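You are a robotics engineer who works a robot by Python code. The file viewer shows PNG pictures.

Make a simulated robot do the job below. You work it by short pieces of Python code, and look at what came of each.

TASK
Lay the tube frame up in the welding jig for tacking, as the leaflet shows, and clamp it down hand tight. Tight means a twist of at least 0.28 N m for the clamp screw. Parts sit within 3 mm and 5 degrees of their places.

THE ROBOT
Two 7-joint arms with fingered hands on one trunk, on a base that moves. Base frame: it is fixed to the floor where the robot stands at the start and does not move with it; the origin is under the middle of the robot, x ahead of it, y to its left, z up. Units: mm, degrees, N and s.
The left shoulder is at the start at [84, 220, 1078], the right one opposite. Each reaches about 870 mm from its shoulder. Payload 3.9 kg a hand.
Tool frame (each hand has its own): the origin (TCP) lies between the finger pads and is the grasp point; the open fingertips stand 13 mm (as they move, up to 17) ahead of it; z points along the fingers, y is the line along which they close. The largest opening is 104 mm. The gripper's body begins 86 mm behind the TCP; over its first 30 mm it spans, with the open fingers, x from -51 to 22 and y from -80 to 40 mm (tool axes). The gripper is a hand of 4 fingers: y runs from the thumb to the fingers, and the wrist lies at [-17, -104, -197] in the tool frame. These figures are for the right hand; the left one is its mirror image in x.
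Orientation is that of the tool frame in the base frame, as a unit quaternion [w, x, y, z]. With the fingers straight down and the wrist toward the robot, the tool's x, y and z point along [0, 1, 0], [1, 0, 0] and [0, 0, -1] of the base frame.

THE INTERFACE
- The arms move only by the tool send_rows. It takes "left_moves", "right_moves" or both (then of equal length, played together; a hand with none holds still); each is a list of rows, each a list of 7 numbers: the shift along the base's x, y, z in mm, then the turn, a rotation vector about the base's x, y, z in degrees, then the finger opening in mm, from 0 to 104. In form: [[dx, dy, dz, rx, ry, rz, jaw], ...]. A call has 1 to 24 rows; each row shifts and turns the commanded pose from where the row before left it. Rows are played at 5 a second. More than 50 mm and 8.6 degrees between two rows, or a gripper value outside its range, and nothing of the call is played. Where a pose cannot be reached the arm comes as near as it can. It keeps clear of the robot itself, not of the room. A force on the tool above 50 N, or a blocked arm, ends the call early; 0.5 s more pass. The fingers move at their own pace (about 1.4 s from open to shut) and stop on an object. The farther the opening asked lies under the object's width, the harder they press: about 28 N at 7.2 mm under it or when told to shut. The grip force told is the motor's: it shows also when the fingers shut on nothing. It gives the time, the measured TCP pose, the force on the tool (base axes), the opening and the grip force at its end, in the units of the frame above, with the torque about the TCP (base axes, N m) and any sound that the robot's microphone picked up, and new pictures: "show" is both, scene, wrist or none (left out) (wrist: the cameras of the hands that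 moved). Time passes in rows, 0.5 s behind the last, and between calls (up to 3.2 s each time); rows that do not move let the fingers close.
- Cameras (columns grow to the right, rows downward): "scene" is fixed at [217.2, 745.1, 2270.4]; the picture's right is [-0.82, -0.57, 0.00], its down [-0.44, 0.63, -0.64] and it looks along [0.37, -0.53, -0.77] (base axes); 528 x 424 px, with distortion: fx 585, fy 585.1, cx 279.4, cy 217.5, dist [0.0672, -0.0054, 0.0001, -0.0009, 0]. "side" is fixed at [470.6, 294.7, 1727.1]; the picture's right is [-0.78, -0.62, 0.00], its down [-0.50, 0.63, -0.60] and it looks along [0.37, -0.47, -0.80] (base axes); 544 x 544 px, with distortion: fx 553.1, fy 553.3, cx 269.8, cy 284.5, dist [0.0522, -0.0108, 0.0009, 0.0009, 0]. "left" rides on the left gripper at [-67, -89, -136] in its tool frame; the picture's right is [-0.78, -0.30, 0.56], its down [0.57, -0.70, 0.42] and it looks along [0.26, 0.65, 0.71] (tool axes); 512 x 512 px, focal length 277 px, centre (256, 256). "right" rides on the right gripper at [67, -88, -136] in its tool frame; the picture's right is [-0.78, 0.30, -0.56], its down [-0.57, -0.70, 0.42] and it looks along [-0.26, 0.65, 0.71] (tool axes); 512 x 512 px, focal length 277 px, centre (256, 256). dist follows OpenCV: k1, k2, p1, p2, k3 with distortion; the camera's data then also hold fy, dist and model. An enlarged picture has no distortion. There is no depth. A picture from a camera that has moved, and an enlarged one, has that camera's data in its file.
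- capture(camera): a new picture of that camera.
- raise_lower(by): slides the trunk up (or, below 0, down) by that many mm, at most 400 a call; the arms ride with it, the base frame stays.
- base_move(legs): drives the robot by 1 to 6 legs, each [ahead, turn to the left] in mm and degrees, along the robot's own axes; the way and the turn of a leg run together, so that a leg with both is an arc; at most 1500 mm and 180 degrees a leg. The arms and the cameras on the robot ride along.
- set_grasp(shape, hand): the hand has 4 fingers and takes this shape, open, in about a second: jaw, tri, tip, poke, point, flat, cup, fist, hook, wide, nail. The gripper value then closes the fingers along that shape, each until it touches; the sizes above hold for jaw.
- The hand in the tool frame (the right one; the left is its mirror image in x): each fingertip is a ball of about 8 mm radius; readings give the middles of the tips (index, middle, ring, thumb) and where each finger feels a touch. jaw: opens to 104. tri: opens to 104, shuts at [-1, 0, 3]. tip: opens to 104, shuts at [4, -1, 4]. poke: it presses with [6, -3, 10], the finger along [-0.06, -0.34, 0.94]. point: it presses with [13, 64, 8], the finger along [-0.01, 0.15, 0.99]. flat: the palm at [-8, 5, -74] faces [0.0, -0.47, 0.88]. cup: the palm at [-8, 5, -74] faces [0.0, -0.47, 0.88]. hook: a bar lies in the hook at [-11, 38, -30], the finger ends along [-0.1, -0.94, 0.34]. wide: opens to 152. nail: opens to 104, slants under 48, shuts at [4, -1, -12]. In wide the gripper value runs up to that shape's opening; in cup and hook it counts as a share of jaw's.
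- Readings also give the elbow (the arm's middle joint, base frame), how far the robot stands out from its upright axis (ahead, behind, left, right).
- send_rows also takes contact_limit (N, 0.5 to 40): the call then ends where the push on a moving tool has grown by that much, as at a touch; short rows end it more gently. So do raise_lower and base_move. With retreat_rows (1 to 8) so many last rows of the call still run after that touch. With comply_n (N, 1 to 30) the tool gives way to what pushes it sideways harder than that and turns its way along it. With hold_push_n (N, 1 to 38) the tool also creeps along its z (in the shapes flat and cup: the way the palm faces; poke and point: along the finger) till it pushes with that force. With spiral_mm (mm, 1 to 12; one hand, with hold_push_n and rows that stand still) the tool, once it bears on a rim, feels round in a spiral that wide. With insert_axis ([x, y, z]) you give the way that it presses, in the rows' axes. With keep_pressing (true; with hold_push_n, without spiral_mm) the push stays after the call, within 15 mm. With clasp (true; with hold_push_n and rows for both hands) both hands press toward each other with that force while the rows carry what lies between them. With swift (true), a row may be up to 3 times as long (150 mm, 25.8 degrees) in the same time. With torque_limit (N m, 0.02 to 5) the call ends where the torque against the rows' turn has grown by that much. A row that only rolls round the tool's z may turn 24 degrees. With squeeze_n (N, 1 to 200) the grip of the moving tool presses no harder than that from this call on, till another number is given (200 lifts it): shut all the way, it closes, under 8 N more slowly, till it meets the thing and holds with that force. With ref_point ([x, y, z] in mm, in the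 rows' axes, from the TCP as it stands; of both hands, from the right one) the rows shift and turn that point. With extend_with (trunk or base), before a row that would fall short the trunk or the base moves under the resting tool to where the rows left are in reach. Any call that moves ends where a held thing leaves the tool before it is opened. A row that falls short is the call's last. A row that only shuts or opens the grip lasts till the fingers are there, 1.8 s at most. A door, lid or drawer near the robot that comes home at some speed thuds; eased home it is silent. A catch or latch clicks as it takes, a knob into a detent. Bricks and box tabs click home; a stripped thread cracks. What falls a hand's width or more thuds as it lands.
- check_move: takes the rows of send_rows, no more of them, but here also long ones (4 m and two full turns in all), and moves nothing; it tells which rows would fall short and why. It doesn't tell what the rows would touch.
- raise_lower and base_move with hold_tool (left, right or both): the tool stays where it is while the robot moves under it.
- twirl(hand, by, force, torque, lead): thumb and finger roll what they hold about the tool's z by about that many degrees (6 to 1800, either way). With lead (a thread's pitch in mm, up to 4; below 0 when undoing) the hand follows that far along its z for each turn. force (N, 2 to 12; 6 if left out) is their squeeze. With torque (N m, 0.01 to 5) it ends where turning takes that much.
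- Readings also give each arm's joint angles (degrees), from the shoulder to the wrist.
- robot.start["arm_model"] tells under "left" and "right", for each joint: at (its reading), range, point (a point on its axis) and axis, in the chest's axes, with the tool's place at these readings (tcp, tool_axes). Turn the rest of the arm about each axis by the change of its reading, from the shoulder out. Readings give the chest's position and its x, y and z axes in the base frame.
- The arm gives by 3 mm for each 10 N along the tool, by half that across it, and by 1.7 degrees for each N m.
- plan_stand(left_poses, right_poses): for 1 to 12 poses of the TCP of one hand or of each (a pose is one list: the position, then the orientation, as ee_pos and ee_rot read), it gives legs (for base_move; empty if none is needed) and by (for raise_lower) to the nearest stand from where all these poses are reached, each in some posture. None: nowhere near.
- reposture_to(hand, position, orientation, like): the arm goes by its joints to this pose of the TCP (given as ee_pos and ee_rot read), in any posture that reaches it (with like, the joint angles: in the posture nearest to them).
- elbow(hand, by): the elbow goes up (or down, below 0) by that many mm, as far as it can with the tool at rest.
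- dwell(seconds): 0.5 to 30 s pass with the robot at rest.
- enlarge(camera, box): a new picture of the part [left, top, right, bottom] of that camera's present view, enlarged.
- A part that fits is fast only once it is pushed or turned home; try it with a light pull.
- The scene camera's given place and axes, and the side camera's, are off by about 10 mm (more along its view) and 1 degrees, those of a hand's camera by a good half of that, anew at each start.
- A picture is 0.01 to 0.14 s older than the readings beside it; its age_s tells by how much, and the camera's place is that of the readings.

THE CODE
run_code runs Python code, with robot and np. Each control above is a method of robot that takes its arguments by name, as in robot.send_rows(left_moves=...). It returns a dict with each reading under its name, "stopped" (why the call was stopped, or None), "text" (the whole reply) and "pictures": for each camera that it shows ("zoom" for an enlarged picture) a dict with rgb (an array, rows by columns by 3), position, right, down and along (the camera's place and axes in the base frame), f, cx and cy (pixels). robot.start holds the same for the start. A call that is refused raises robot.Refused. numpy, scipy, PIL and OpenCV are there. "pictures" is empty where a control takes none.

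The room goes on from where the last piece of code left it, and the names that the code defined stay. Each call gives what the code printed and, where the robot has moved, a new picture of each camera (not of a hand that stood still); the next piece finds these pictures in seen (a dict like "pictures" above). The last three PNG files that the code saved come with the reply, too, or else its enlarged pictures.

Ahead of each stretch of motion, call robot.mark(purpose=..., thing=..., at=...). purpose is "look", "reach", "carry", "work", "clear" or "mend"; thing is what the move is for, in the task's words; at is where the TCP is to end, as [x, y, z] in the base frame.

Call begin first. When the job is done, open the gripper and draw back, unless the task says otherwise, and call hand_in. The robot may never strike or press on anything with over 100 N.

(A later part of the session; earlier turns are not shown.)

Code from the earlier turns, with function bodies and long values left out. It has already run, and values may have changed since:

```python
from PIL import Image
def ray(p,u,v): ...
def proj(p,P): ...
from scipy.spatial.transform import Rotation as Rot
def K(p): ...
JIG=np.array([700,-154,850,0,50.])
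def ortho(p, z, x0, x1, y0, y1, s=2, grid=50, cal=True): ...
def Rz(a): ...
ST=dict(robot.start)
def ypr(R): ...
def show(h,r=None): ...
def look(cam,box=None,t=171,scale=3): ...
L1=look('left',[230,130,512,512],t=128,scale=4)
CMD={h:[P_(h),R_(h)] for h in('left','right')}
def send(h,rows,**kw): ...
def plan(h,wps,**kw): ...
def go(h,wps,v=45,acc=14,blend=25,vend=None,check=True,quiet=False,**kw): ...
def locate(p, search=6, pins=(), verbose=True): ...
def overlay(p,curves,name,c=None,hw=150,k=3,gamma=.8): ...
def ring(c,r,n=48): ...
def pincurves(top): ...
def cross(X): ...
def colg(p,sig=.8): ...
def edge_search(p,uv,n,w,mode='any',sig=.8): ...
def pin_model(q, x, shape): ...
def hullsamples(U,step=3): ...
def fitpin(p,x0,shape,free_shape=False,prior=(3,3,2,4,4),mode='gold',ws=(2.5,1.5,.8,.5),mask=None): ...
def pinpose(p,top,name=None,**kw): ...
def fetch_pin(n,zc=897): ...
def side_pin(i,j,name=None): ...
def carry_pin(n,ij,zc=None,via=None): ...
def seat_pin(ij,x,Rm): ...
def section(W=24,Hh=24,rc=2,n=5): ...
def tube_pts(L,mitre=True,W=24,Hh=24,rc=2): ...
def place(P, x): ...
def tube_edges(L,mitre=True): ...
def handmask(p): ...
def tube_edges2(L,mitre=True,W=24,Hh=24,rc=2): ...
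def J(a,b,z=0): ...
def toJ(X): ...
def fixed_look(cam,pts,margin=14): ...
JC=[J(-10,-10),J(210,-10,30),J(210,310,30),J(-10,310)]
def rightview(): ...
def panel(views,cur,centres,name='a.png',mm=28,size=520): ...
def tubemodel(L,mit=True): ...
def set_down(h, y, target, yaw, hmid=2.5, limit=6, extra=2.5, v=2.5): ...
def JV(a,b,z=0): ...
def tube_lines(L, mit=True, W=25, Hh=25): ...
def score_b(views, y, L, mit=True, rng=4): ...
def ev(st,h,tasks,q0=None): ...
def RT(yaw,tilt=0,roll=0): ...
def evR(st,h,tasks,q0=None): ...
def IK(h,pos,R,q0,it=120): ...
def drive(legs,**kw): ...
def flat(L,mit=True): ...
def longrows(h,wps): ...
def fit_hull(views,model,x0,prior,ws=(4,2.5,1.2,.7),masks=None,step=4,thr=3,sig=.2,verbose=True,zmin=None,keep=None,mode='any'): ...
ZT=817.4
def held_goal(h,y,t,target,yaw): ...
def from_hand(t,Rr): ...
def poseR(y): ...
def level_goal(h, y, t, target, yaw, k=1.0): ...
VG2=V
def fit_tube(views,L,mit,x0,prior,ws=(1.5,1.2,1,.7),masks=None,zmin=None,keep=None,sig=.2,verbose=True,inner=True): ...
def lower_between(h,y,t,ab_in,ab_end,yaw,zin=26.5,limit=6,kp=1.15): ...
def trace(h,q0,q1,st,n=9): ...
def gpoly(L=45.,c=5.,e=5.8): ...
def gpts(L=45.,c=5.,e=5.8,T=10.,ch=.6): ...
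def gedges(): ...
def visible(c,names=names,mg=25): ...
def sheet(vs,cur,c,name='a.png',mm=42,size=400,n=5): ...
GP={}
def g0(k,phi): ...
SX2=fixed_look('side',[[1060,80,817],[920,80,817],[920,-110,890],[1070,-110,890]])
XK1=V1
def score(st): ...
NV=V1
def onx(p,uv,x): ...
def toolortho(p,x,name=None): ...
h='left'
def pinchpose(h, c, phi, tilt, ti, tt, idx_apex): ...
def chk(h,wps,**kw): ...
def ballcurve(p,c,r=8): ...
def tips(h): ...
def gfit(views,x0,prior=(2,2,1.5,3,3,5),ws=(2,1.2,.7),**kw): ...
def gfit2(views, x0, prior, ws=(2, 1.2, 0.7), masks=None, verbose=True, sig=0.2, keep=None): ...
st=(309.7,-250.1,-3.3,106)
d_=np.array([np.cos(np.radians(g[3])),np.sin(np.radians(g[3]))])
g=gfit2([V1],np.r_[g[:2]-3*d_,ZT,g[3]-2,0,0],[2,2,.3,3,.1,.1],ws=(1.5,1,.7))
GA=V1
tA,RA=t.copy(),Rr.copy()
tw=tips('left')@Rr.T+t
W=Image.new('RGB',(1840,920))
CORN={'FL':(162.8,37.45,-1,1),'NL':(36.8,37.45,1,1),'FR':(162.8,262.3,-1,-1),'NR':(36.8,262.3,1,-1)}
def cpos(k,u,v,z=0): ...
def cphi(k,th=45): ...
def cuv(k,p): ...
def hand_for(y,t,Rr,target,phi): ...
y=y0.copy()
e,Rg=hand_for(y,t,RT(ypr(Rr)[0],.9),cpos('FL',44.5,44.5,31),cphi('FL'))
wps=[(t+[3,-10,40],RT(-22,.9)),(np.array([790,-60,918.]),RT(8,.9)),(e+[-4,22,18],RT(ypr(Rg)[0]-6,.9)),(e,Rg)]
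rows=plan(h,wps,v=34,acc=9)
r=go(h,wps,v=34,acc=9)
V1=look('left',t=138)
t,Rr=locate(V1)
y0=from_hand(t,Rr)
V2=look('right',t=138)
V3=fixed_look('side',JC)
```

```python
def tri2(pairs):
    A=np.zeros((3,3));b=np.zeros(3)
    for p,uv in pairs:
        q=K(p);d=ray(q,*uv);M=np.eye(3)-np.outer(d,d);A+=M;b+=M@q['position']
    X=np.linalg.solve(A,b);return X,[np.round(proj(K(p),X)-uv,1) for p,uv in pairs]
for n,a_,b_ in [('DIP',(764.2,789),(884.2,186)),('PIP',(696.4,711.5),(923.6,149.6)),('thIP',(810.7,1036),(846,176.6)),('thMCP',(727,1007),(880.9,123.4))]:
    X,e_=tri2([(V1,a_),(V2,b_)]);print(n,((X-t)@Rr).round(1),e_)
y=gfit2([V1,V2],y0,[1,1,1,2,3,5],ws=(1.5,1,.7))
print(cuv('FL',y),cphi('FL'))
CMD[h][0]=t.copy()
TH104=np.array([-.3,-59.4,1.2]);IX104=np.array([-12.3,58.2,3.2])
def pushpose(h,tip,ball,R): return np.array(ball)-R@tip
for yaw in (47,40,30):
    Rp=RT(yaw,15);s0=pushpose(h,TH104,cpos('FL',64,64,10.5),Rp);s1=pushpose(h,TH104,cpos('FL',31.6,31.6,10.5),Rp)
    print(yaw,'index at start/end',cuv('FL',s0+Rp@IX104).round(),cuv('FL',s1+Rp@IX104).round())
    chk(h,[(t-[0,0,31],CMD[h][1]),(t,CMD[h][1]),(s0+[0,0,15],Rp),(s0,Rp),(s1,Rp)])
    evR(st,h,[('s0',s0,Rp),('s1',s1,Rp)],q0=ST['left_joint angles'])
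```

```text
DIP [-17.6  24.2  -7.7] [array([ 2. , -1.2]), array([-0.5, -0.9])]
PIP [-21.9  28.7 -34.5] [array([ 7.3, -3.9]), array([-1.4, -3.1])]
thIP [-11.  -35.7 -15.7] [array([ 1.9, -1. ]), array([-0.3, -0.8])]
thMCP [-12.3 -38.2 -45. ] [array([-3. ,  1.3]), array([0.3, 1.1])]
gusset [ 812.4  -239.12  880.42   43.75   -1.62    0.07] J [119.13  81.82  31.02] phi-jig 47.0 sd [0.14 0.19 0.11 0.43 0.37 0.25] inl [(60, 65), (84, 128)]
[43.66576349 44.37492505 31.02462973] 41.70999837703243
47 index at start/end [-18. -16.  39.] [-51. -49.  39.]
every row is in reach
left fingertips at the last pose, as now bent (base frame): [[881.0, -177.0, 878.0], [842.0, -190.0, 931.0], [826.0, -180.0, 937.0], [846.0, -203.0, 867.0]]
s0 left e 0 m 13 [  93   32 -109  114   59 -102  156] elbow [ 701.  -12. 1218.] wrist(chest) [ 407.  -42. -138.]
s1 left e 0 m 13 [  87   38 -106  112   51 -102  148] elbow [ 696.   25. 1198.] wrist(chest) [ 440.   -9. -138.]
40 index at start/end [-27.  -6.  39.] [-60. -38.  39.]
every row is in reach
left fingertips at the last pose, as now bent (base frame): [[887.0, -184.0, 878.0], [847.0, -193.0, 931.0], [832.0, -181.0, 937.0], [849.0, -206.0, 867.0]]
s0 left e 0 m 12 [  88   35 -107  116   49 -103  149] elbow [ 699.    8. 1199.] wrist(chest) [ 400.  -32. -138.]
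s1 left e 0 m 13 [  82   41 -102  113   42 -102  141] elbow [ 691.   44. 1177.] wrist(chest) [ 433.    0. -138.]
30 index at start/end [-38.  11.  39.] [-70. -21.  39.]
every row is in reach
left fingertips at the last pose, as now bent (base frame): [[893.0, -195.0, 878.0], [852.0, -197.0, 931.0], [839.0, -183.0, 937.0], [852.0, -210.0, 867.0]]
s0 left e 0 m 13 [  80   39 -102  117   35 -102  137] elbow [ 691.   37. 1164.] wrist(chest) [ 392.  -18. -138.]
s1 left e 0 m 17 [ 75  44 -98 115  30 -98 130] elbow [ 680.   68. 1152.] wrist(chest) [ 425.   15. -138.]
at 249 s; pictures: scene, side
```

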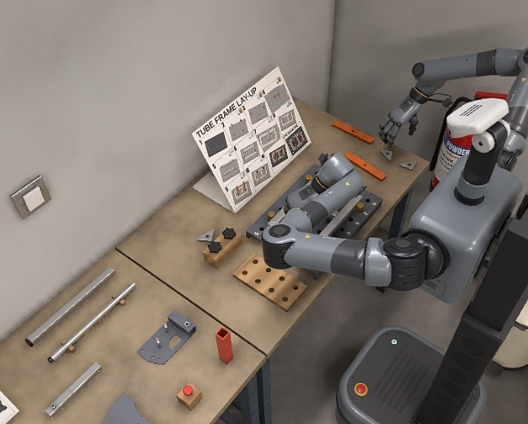

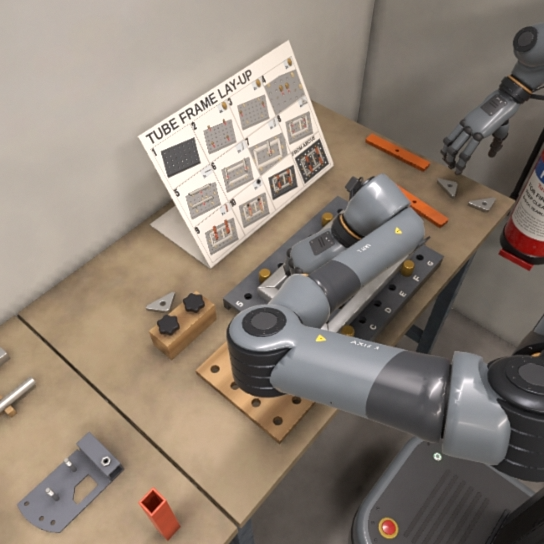

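```python
e,Rg=hand_for(y,t,CMD[h][1],cpos('FL',41.5,41.5,0),cphi('FL'))
r=go(h,[(e+[0,0,26],Rg),(e+[0,0,1.2],)],v=7,acc=3,vend=1.5,blend=2,quiet=True)
r=go(h,[(e-[0,0,1.5],Rg)],v=.9,acc=1,contact_limit=1.5)
V1=look('left',t=138);t,Rr=locate(V1)
y1=from_hand(t,Rr);print(cuv('FL',y1),cuv('FL',t))
V2=look('right',t=138);locate(V2)
panel([V1,V2],[place(gedges(),y1)],[y1[:3]+[0,0,5]],mm=70,size=800)
```

```text
t=252.6 left pos [ 811.4 -228.   866. ] ypr [51.72 -0.87 -0.06] F [0.3, 0.2, 1.2] T [-0.01, 0.02, 0.01] gap 25.1 grip 5.9 stop stopped in row 3 (left hand): the force on the tool changed by as much as was asked; the commanded pose now lies on the row's line, as far along as the tool got
    left_fingertips: [[-8.2, 17.9, 4.4], [11.0, -2.9, -57.0], [30.2, -4.8, -63.4], [-0.2, -25.9, 2.4]]
    left_touch: [[-6.1, 12.6, 4.3], -, -, [-1.1, -21.0, 4.0]]
    left_joint angles: [77.9, 37.9, -92.3, 115.2, 56.8, -104.9, 150.5]
    left joints allow a turn about the tool's z of: [130.0, -30.0]
    stopped in row 3 (left hand): the force on the tool changed by as much as was asked; the commanded pose now lies on the row's line, as far along as the tool got
located: n 4 rms px 0.09 own [-0.07 -0.01 -0.07  1.44  1.33 -2.08] sd [0.26 0.24 0.17] tcp [ 814.17 -229.67  864.7 ] ypr [51.66 -0.98 -0.04] tcp-cmd [ 2.77 -1.67 -1.3 ]
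[41.38784587 40.2304152   0.22877785] [42.44544641 34.83902643 15.30703476]
located: n 7 rms px 0.1 own [-0.03 -0.02 -0.11  0.1   2.02 -0.87] sd [0.43 0.34 0.41] tcp [ 703.64 -695.47  924.84] ypr [63.92 -0.14 -0.08] tcp-cmd [-0.06  0.16 -0.47]
at 253 s; pictures: scene, left, side, a.png
```

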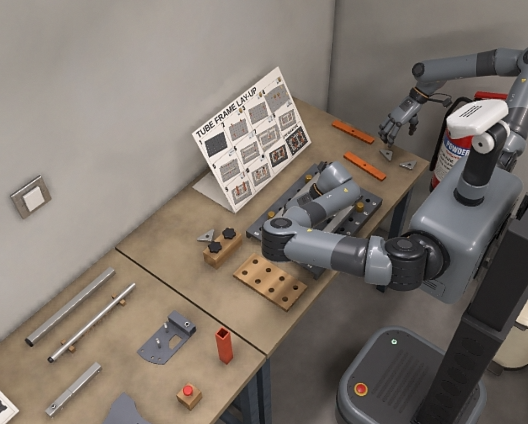

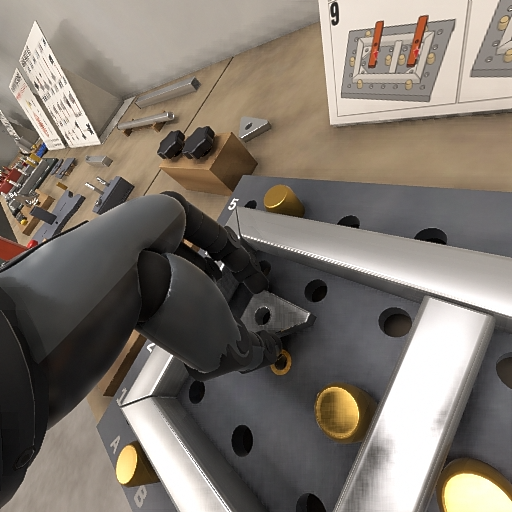

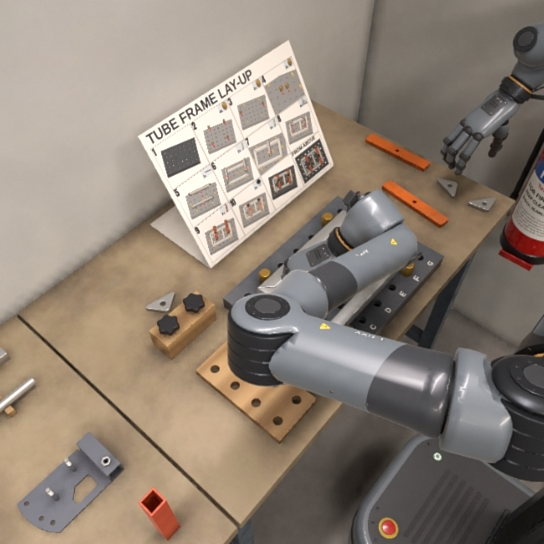

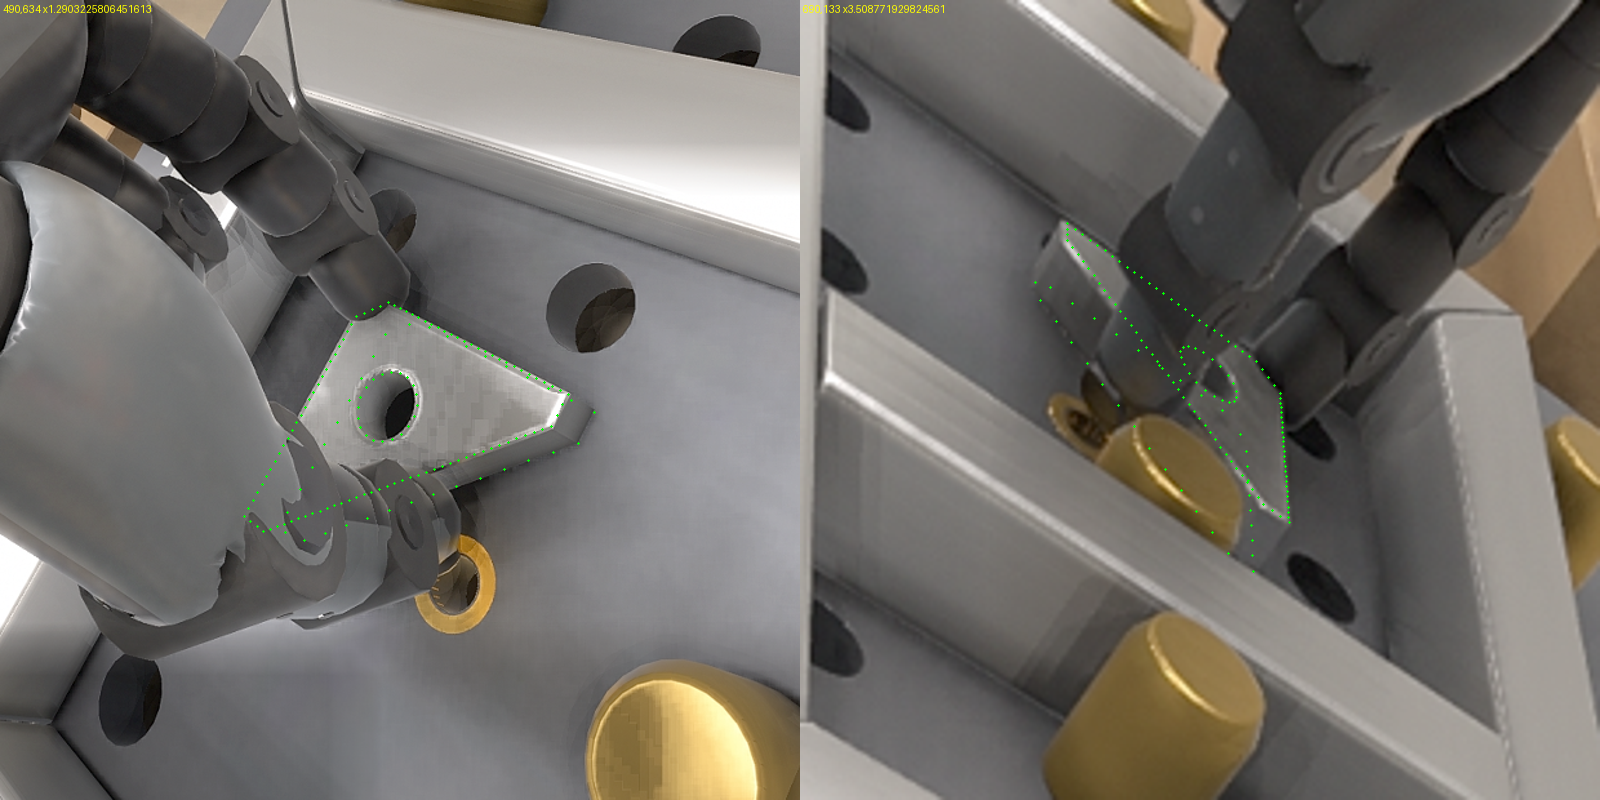

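```python
def interp_rows(p0,R0,segs):
    # segs: (pos,R,jaw,fractions)
    rows=[];p,R=np.array(p0,float),R0
    for p1,R1,jw,fr in segs:
        rv=np.degrees(Rot.from_matrix(R1@R.T).as_rotvec());dp=np.array(p1)-p;fr=np.array(fr,float)/sum(fr)
        rows+=[[float(v) for v in (*(dp*f),*(rv*f),jw)] for f in fr];p,R=np.array(p1,float),R1
    return rows
def tipsof(h,name):
    s=np.array([1,1,1]) if h=='left' else np.array([-1,1,1])
    return {'thumb':(np.array([-.2,-28,2.9]),TH104),'index':(np.array([-9,25.3,4.3]),IX104)}[name][0]*s,{'thumb':TH104,'index':IX104}[name]*s
def to_push(h,ball0,pusher,Rp,jaw0=38,lift=17):
    tn,t104=tipsof(h,pusher);c,R0=CMD[h]
    b=c+R0@tn
    A=b+[0,0,lift]-Rp@tn;s0=np.array(ball0)-Rp@t104
    rows=interp_rows(c,R0,[(c+[0,0,4],R0,jaw0,[1]),(A,Rp,jaw0,[1,1.2,1]),(s0+[0,0,lift-2],Rp,104,[.3,1,1.2,1.2,1,.3]),(s0,Rp,104,[1,1.4,1,.4])])
    c_=robot.check_move(**{h+'_moves':rows})
    if not c_['text'].startswith('every row'): print(c_['text']);raise RuntimeError
    r=send(h,rows);show(h,r);return r
CMD[h]=[t.copy(),Rr.copy()]
r=send(h,[[0,0,0,0,0,0,38]]);show(h,r)
y=gfit2([V1,V2],np.r_[y1[:2],JIG[2],y1[3],0,0],[1,1,.1,2,.1,.1],ws=(1.5,1,.7))
d_=-np.array([np.cos(np.radians(y[3])),np.sin(np.radians(y[3])),0])
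ball0=y[:3]+d_*28.5+[0,0,11]
robot.mark(purpose='work',thing='gusset 1',at=[float(v) for v in pushpose(h,TH104,cpos('FL',31.6,31.6,10.5),RT(47,15)).round()])
r=to_push(h,ball0,'thumb',RT(47,15))
V1=look('left',t=138);t,Rr=locate(V1)
V2=look('right',t=138);locate(V2)
y=gfit2([V1,V2],y,[1,1,.1,2,.1,.1],ws=(1.5,1,.7))
tw=tips(h)@Rr.T+t;print('gusset',cuv('FL',y).round(1),'thumb',cuv('FL',tw[3]).round(1),'index',cuv('FL',tw[0]).round(1))
panel([V1,V2],[place(gedges(),y),ballcurve(V1,tw[3])],[y[:3]+[0,0,5]],mm=80,size=800)
```

```text
t=254.0 left pos [ 811.4 -228.2  865.6] ypr [51.72 -0.98 -0.02] F [-0.7, -0.4, 0.5] T [-0.01, 0.0, 0.0] gap 35.9 grip 0.0 stop None
    left_mean force: [-0.06, -0.05, 0.37]
    left_fingertips: [[-8.7, 25.8, 5.8], [10.9, -3.7, -47.7], [30.5, -7.0, -55.3], [0.1, -29.5, 2.5]]
    left_touch: [-, -, -, [-3.6, -32.3, 13.2]]
    left_joint angles: [77.9, 37.8, -92.4, 115.1, 56.8, -104.9, 150.6]
    left joints allow a turn about the tool's z of: [130.0, -30.0]
gusset [ 815.23 -235.81  849.45   40.25   -0.05   -0.02] J [121.76  78.35   0.06] phi-jig 43.5 sd [0.12 0.17 0.08 0.35 0.1  0.1 ] inl [(61, 63), (77, 125)]
t=257.2 left pos [ 829.4 -212.2  877.4] ypr [ 46.78 -14.87   0.21] F [-0.2, -0.8, -0.4] T [0.0, 0.0, 0.01] gap 104.1 grip 0.1 stop None
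    left_fingertips: [[-11.8, 58.5, 3.7], [10.7, -4.4, -46.3], [29.7, -6.7, -53.7], [0.4, -60.3, 0.5]]
    left_joint angles: [91.7, 33.8, -107.5, 115.4, 57.6, -104.0, 154.9]
    left joints allow a turn about the tool's z of: [130.0, -20.0]
located: n 5 rms px 0.31 own [-0.06  0.05 -0.07  2.2  -0.24 -2.41] sd [0.21 0.19 0.17] tcp [ 831.76 -213.26  876.6 ] ypr [ 46.9  -14.98   0.24] tcp-cmd [-0.42 -0.98 -0.39]
located: n 7 rms px 0.1 own [-0.03 -0.01 -0.11  0.13  2.06 -1.  ] sd [0.43 0.34 0.41] tcp [ 703.71 -695.59  924.92] ypr [63.93 -0.13 -0.09] tcp-cmd [ 0.01  0.04 -0.39]
gusset [ 815.24 -235.91  849.52   40.36   -0.09   -0.03] J [121.78  78.46   0.13] phi-jig 43.7 sd [0.09 0.16 0.08 0.29 0.1  0.09] inl [(74, 76), (85, 129)]
gusset [41.  41.   0.1] thumb [63.3 61.8 11.1] index [-20.  -19.2  38.7]
at 257 s; pictures: scene, left, side, a.png
```

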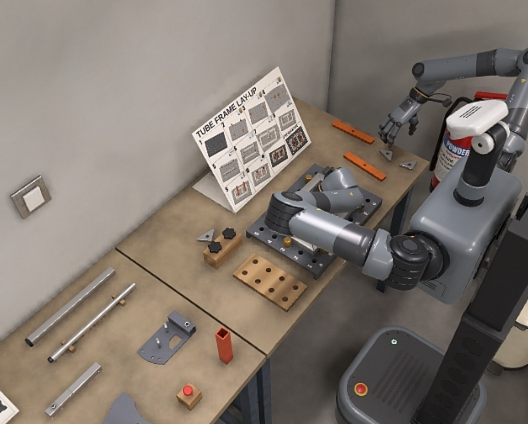

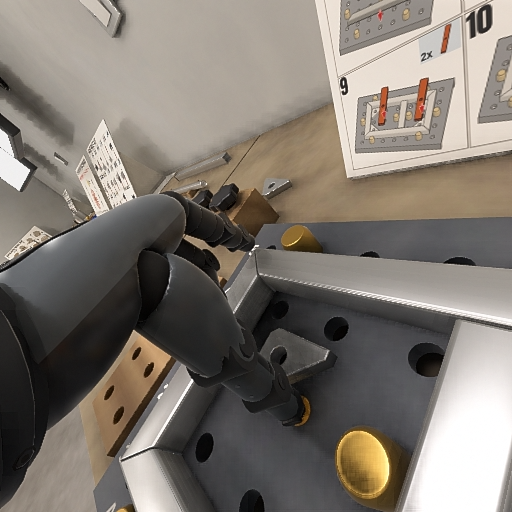

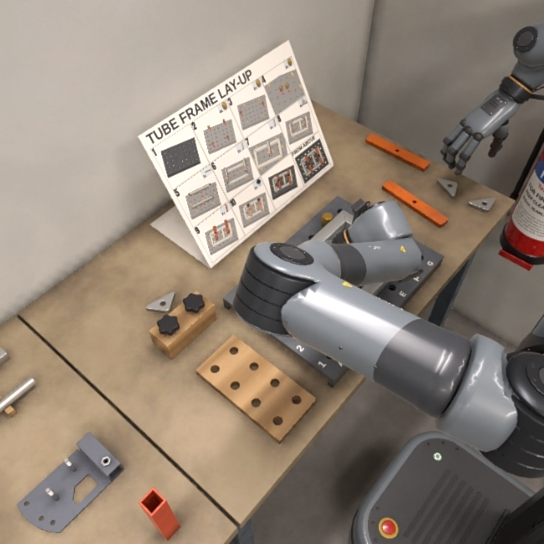

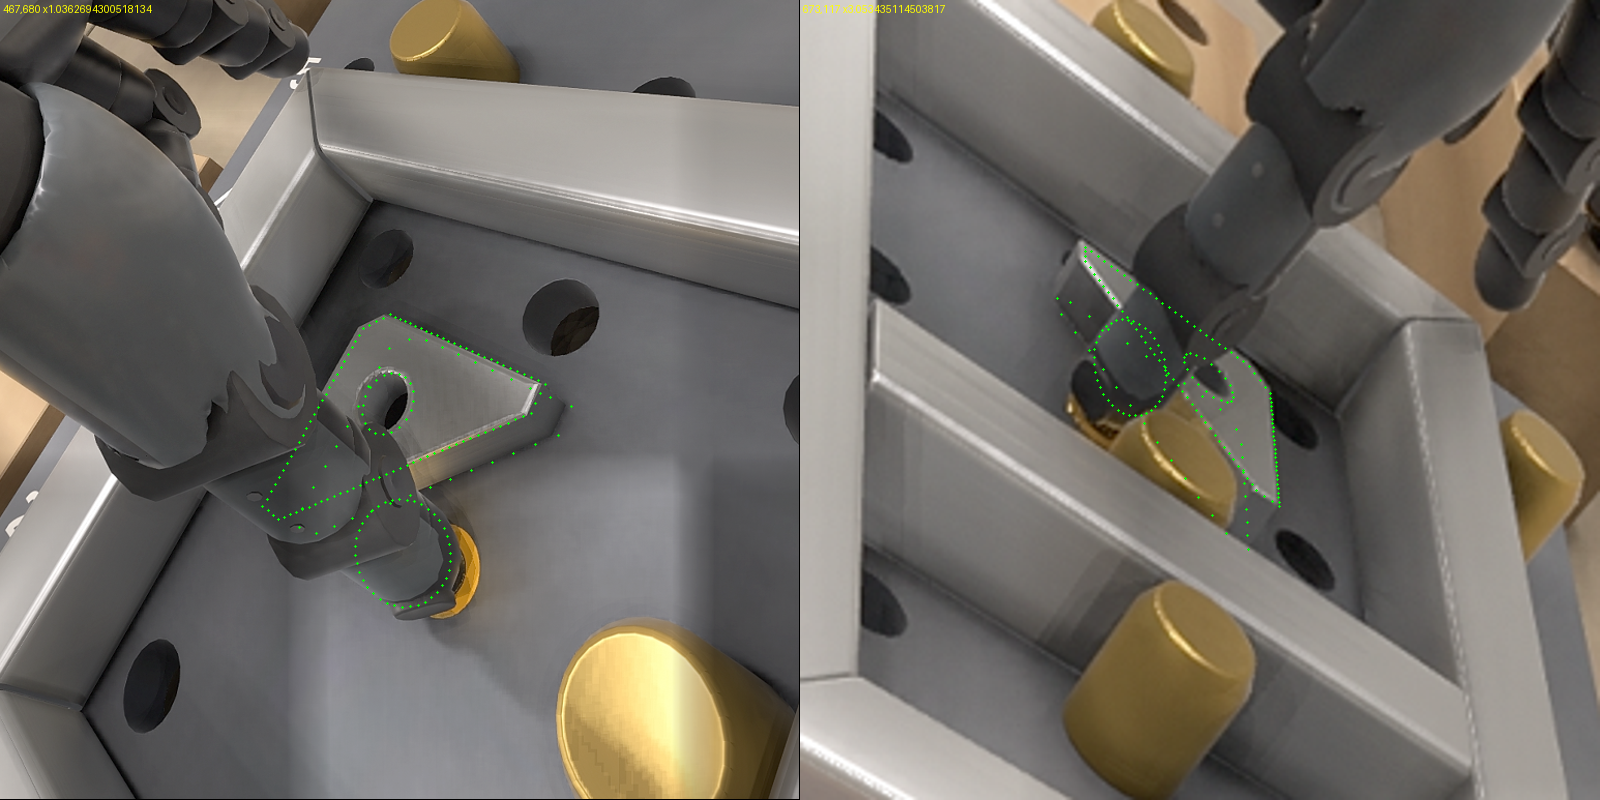

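```python
def push_to(h,k,ball_now,uv_path,z=10.8,limit=3.5,v=4.5):
    c,R0=CMD[h]
    wps=[(c+cpos(k,u,v_,z)-ball_now,R0) for u,v_ in uv_path]
    return go(h,wps,v=v,acc=2,vend=1.0,blend=4,contact_limit=limit)
CMD[h][0]=t.copy()
r=push_to(h,'FL',tw[3],[(59.3,58.2),(32,31.8)])
V1=look('left',t=138);t,Rr=locate(V1)
V2=look('right',t=138);locate(V2)
y0=np.r_[cpos('FL',14.8,14.8),cphi('FL'),0,0]
y=gfit2([V1],y0,[1.5,1.5,.1,3,.1,.1],ws=(2,1.5,1,.7))
tw=tips(h)@Rr.T+t;print('gusset',cuv('FL',y).round(1),y[3]-cphi('FL'),'thumb',cuv('FL',tw[3]).round(1),'index',cuv('FL',tw[0]).round(1))
panel([V1,V2],[place(gedges(),y),ballcurve(V1,tw[3])],[y[:3]+[0,0,5]],mm=55,size=900)
```

```text
t=260.1 left pos [ 863.  -183.8  877.2] ypr [ 46.78 -14.87   0.21] F [-0.1, -1.3, 0.1] T [-0.01, 0.01, 0.0] gap 95.9 grip 0.0 stop None
    left_fingertips: [[-11.8, 58.5, 3.7], [10.7, -4.4, -46.3], [29.7, -6.7, -53.7], [0.4, -60.3, 0.5]]
    left_touch: [-, -, -, [-0.7, -51.7, 1.8]]
    left_joint angles: [91.8, 38.0, -109.8, 113.1, 54.6, -99.2, 150.6]
    left joints allow a turn about the tool's z of: [120.0, -30.0]
located: n 5 rms px 0.32 own [-0.06 -0.09 -0.15  2.28 -0.49 -3.14] sd [0.23 0.21 0.26] tcp [ 864.57 -184.57  876.32] ypr [ 46.92 -15.03   0.17] tcp-cmd [-0.21  0.5   0.06]
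located: n 7 rms px 0.1 own [-0.03 -0.01 -0.11  0.08  2.09 -0.99] sd [0.43 0.34 0.41] tcp [ 703.68 -695.59  924.89] ypr [63.93 -0.13 -0.09] tcp-cmd [-0.02  0.03 -0.42]
gusset [ 842.98 -210.71  849.4    41.79   -0.      0.  ] J [148.03  51.7    0.01] phi-jig 45.1 sd [0.11 0.16 0.1  0.28 0.1  0.1 ] inl [(79, 82)]
gusset [14.8 14.3  0. ] 0.08200249802820281 thumb [32.2 31.3 10.8] index [-51.1 -49.7  38.5]
at 266 s; pictures: scene, left, side, a.png
```

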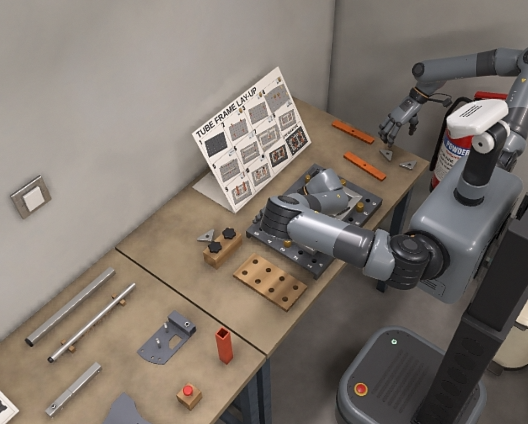

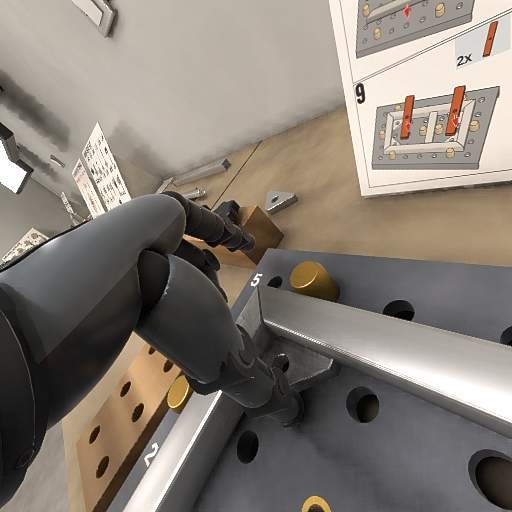

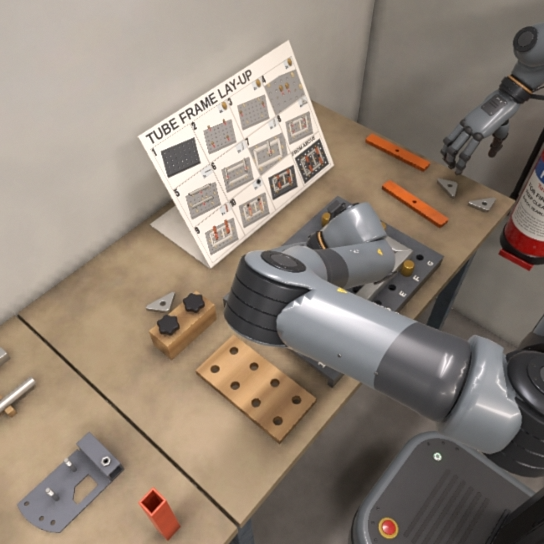

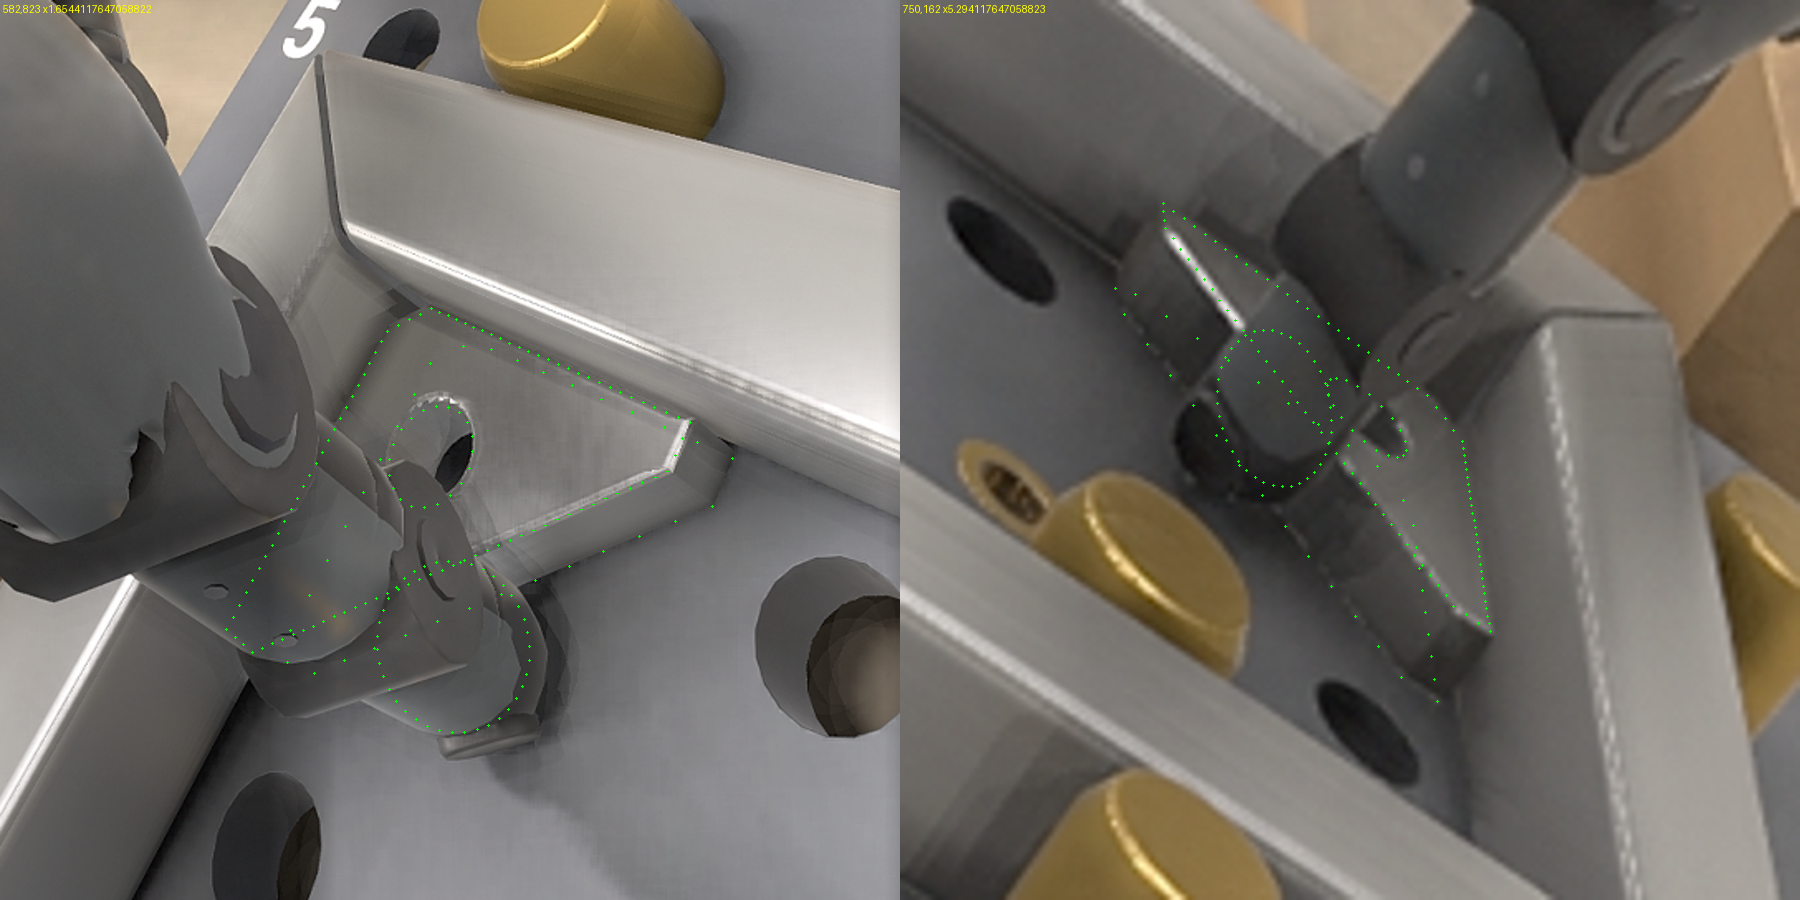

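```python
GUS={'FL':y.copy()};VFL=V1
W=Image.new('RGB',(1800,1500))
for i,(p,z) in enumerate([(SX2,868.5),(SX2,886),(XK1,886),(NV,886),(VG2,886),(L1,886)]):
    im=ortho(p,z,920,1000,-115,35,6,10);W.paste(im,(900*(i%2),500*(i//2)))
W.save('a.png')
```

```text
at 266 s; pictures: a.png
```

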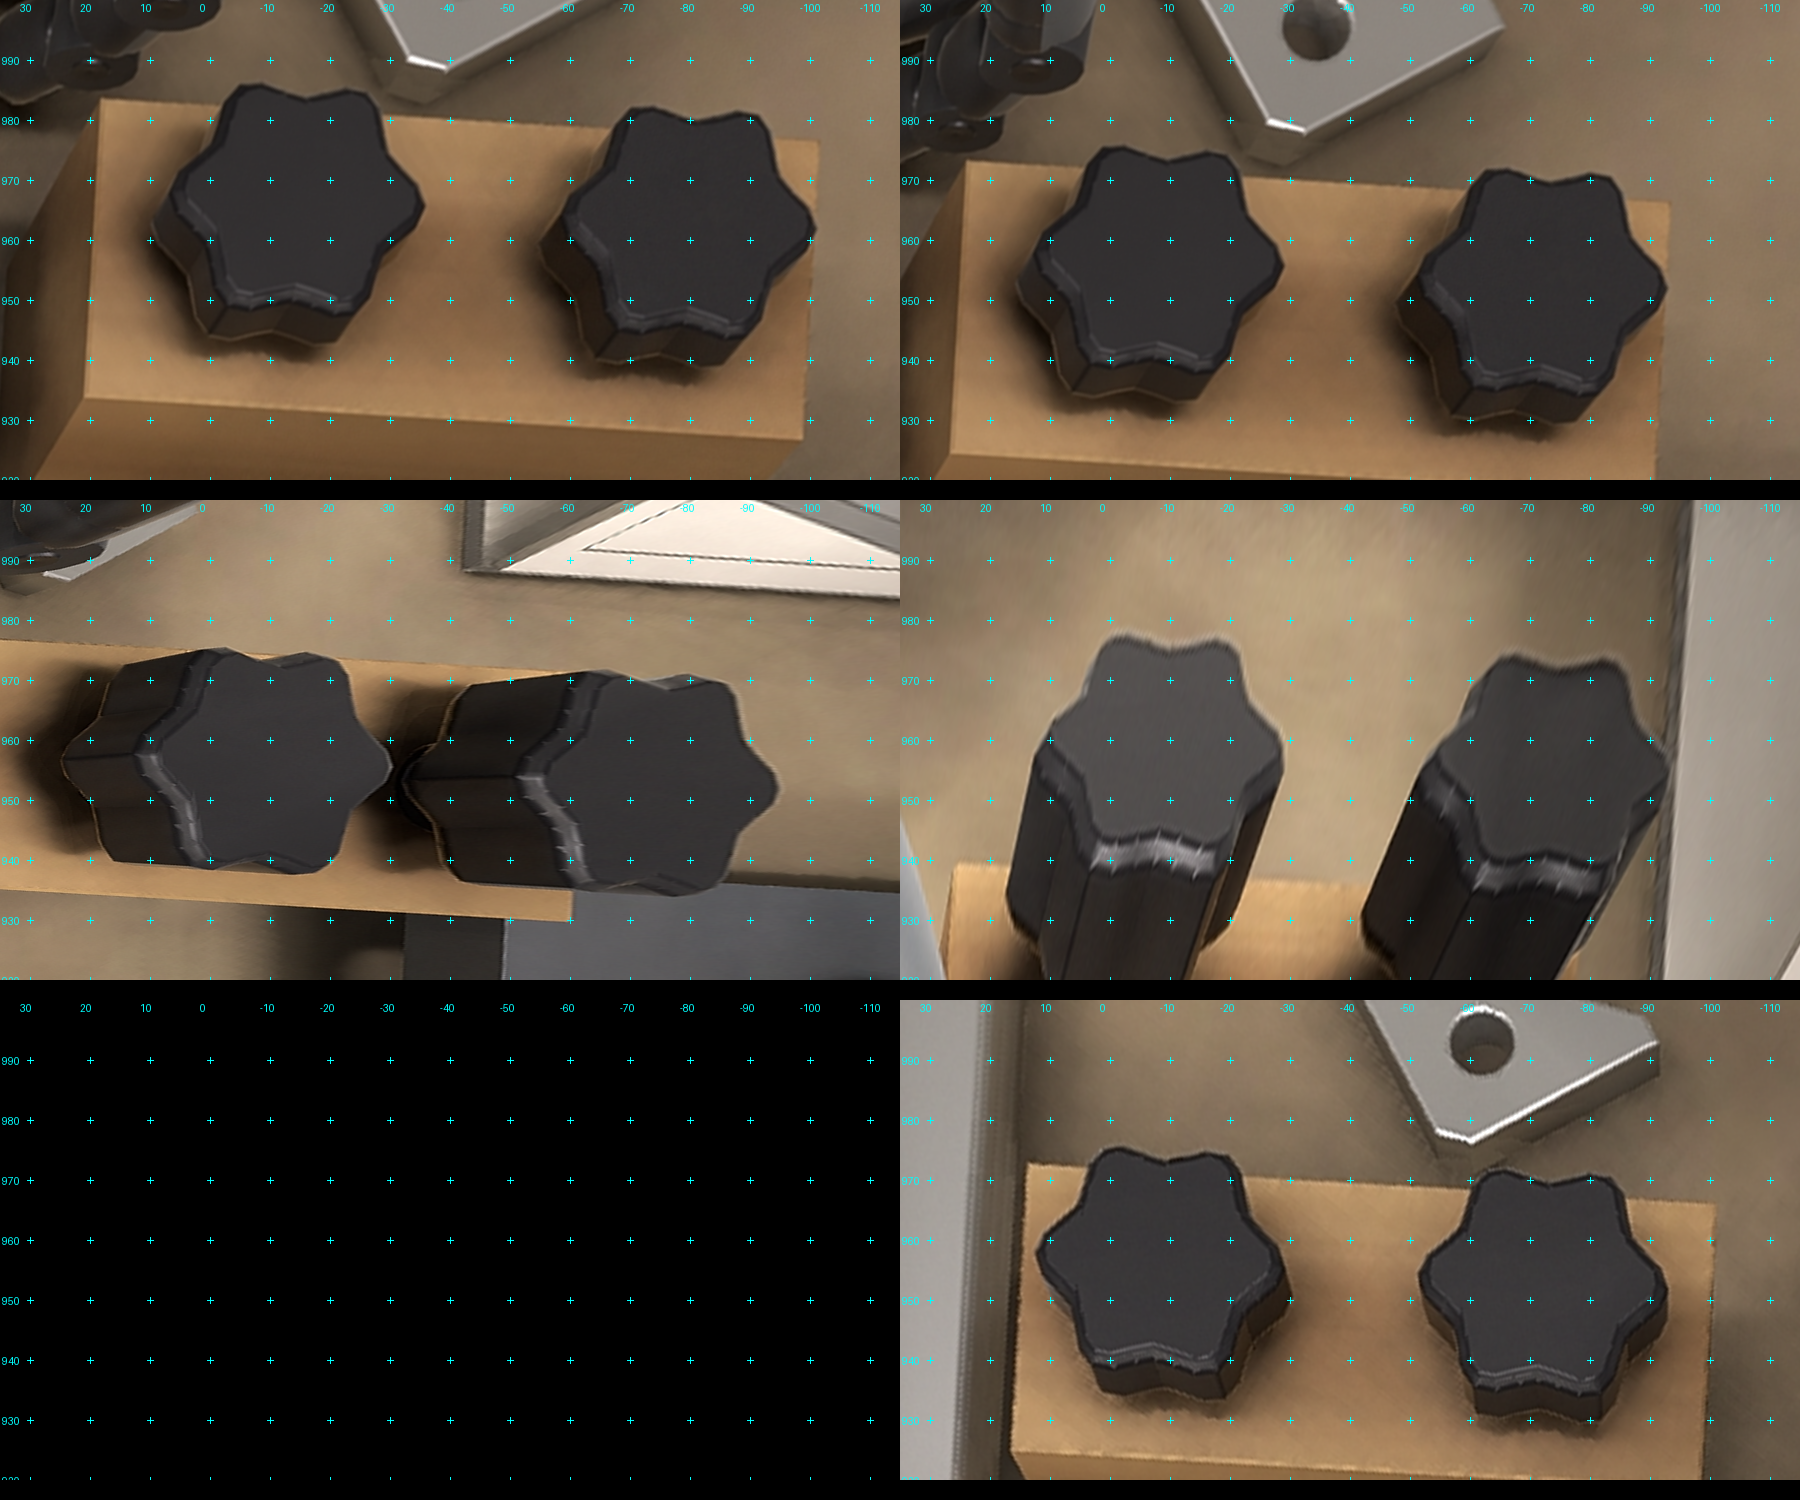

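```python
def gpose(h,g,idx_apex,height):
    s=np.array([1,1,1]) if h=='left' else np.array([-1,1,1])
    xy,R=pinchpose(h,g,g[3],0.9,np.array([-8.5,23,4.3])*s,np.array([.1,-25.7,2.8])*s,idx_apex)
    return np.r_[xy,g[2]+height],R
g=GP['g2'].copy();g[2]=ZT
e,Rg=gpose(h,g,False,38);print(e,ypr(Rg))
CMD[h][0]=t.copy();c,R0_=CMD[h][0].copy(),CMD[h][1].copy()
robot.mark(purpose='reach',thing='gusset 2',at=[float(v) for v in (e-[0,0,23]).round()])
back=cpos('FL',1,1)-cpos('FL',0,0)
wps=[(c+back*3+[0,0,8],R0_,104),(c+back*2+[0,0,36],RT(44,12),100),(np.array([960,-110,930.]),RT(12,2),42),(e+[6,0,58],Rg,39),(e+[3,0,28],Rg,39),(e+[1,0,0],Rg,39)]
r=go(h,wps,v=36,acc=10,blend=12,vend=3)
V1=look('left',t=138);t,Rr=locate(V1)
V3=fixed_look('side',JC)
SG=fixed_look('side',[[1090,10,817],[920,10,817],[920,-110,950],[1090,-110,950]])
gg=gfit2([V1],np.r_[g,0,0],[2,2,.3,3,.1,.1],ws=(2,1.5,1,.7));print(g)
tw=tips(h)@Rr.T+t;print('tips in gusset frame',((tw-g[:3])@Rz(g[3]))[[0,3]].round(1))
Image.fromarray(V3['rgb']).save('b.png');Image.fromarray(SG['rgb']).save('c.png')
overlay(V1,[place(gedges(),g),ballcurve(V1,tw[0]),ballcurve(V1,tw[3])],'a.png',c=g[:3]+[0,0,25],hw=400,k=1.3,gamma=.6)
```

```text
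[1031.37105924  -52.80221076  855.4       ] [-6.5366171 -0.9        0.       ]
t=269.8 left pos [1031.   -51.8  856.4] ypr [-6.65 -0.89 -0.03] F [-0.3, 0.5, 0.1] T [-0.02, 0.01, 0.0] gap 38.4 grip 0.0 stop None
    left_fingertips: [[-8.6, 26.4, 3.5], [10.7, -4.4, -46.3], [29.7, -6.7, -53.7], [0.3, -28.4, 2.5]]
    left_joint angles: [85.3, 59.8, -112.7, 87.5, 54.7, -28.2, 72.8]
    left joints allow a turn about the tool's z of: [10.0, -100.0]
no marks
gusset [1031.02  -57.89  817.44  163.05    0.02   -0.01] J [ 326.99 -111.66  -31.96] phi-jig 166.3 sd [0.19 0.2  0.29 0.27 0.1  0.1 ] inl [(102, 106)]
[1029.60727881  -56.827593    817.4         163.44869163]
tips in gusset frame [[-30.6  -1.2  34.4]
 [ 24.9  -0.6  34.6]]
at 270 s; pictures: scene, left, side, b.png, c.png, a.png
```

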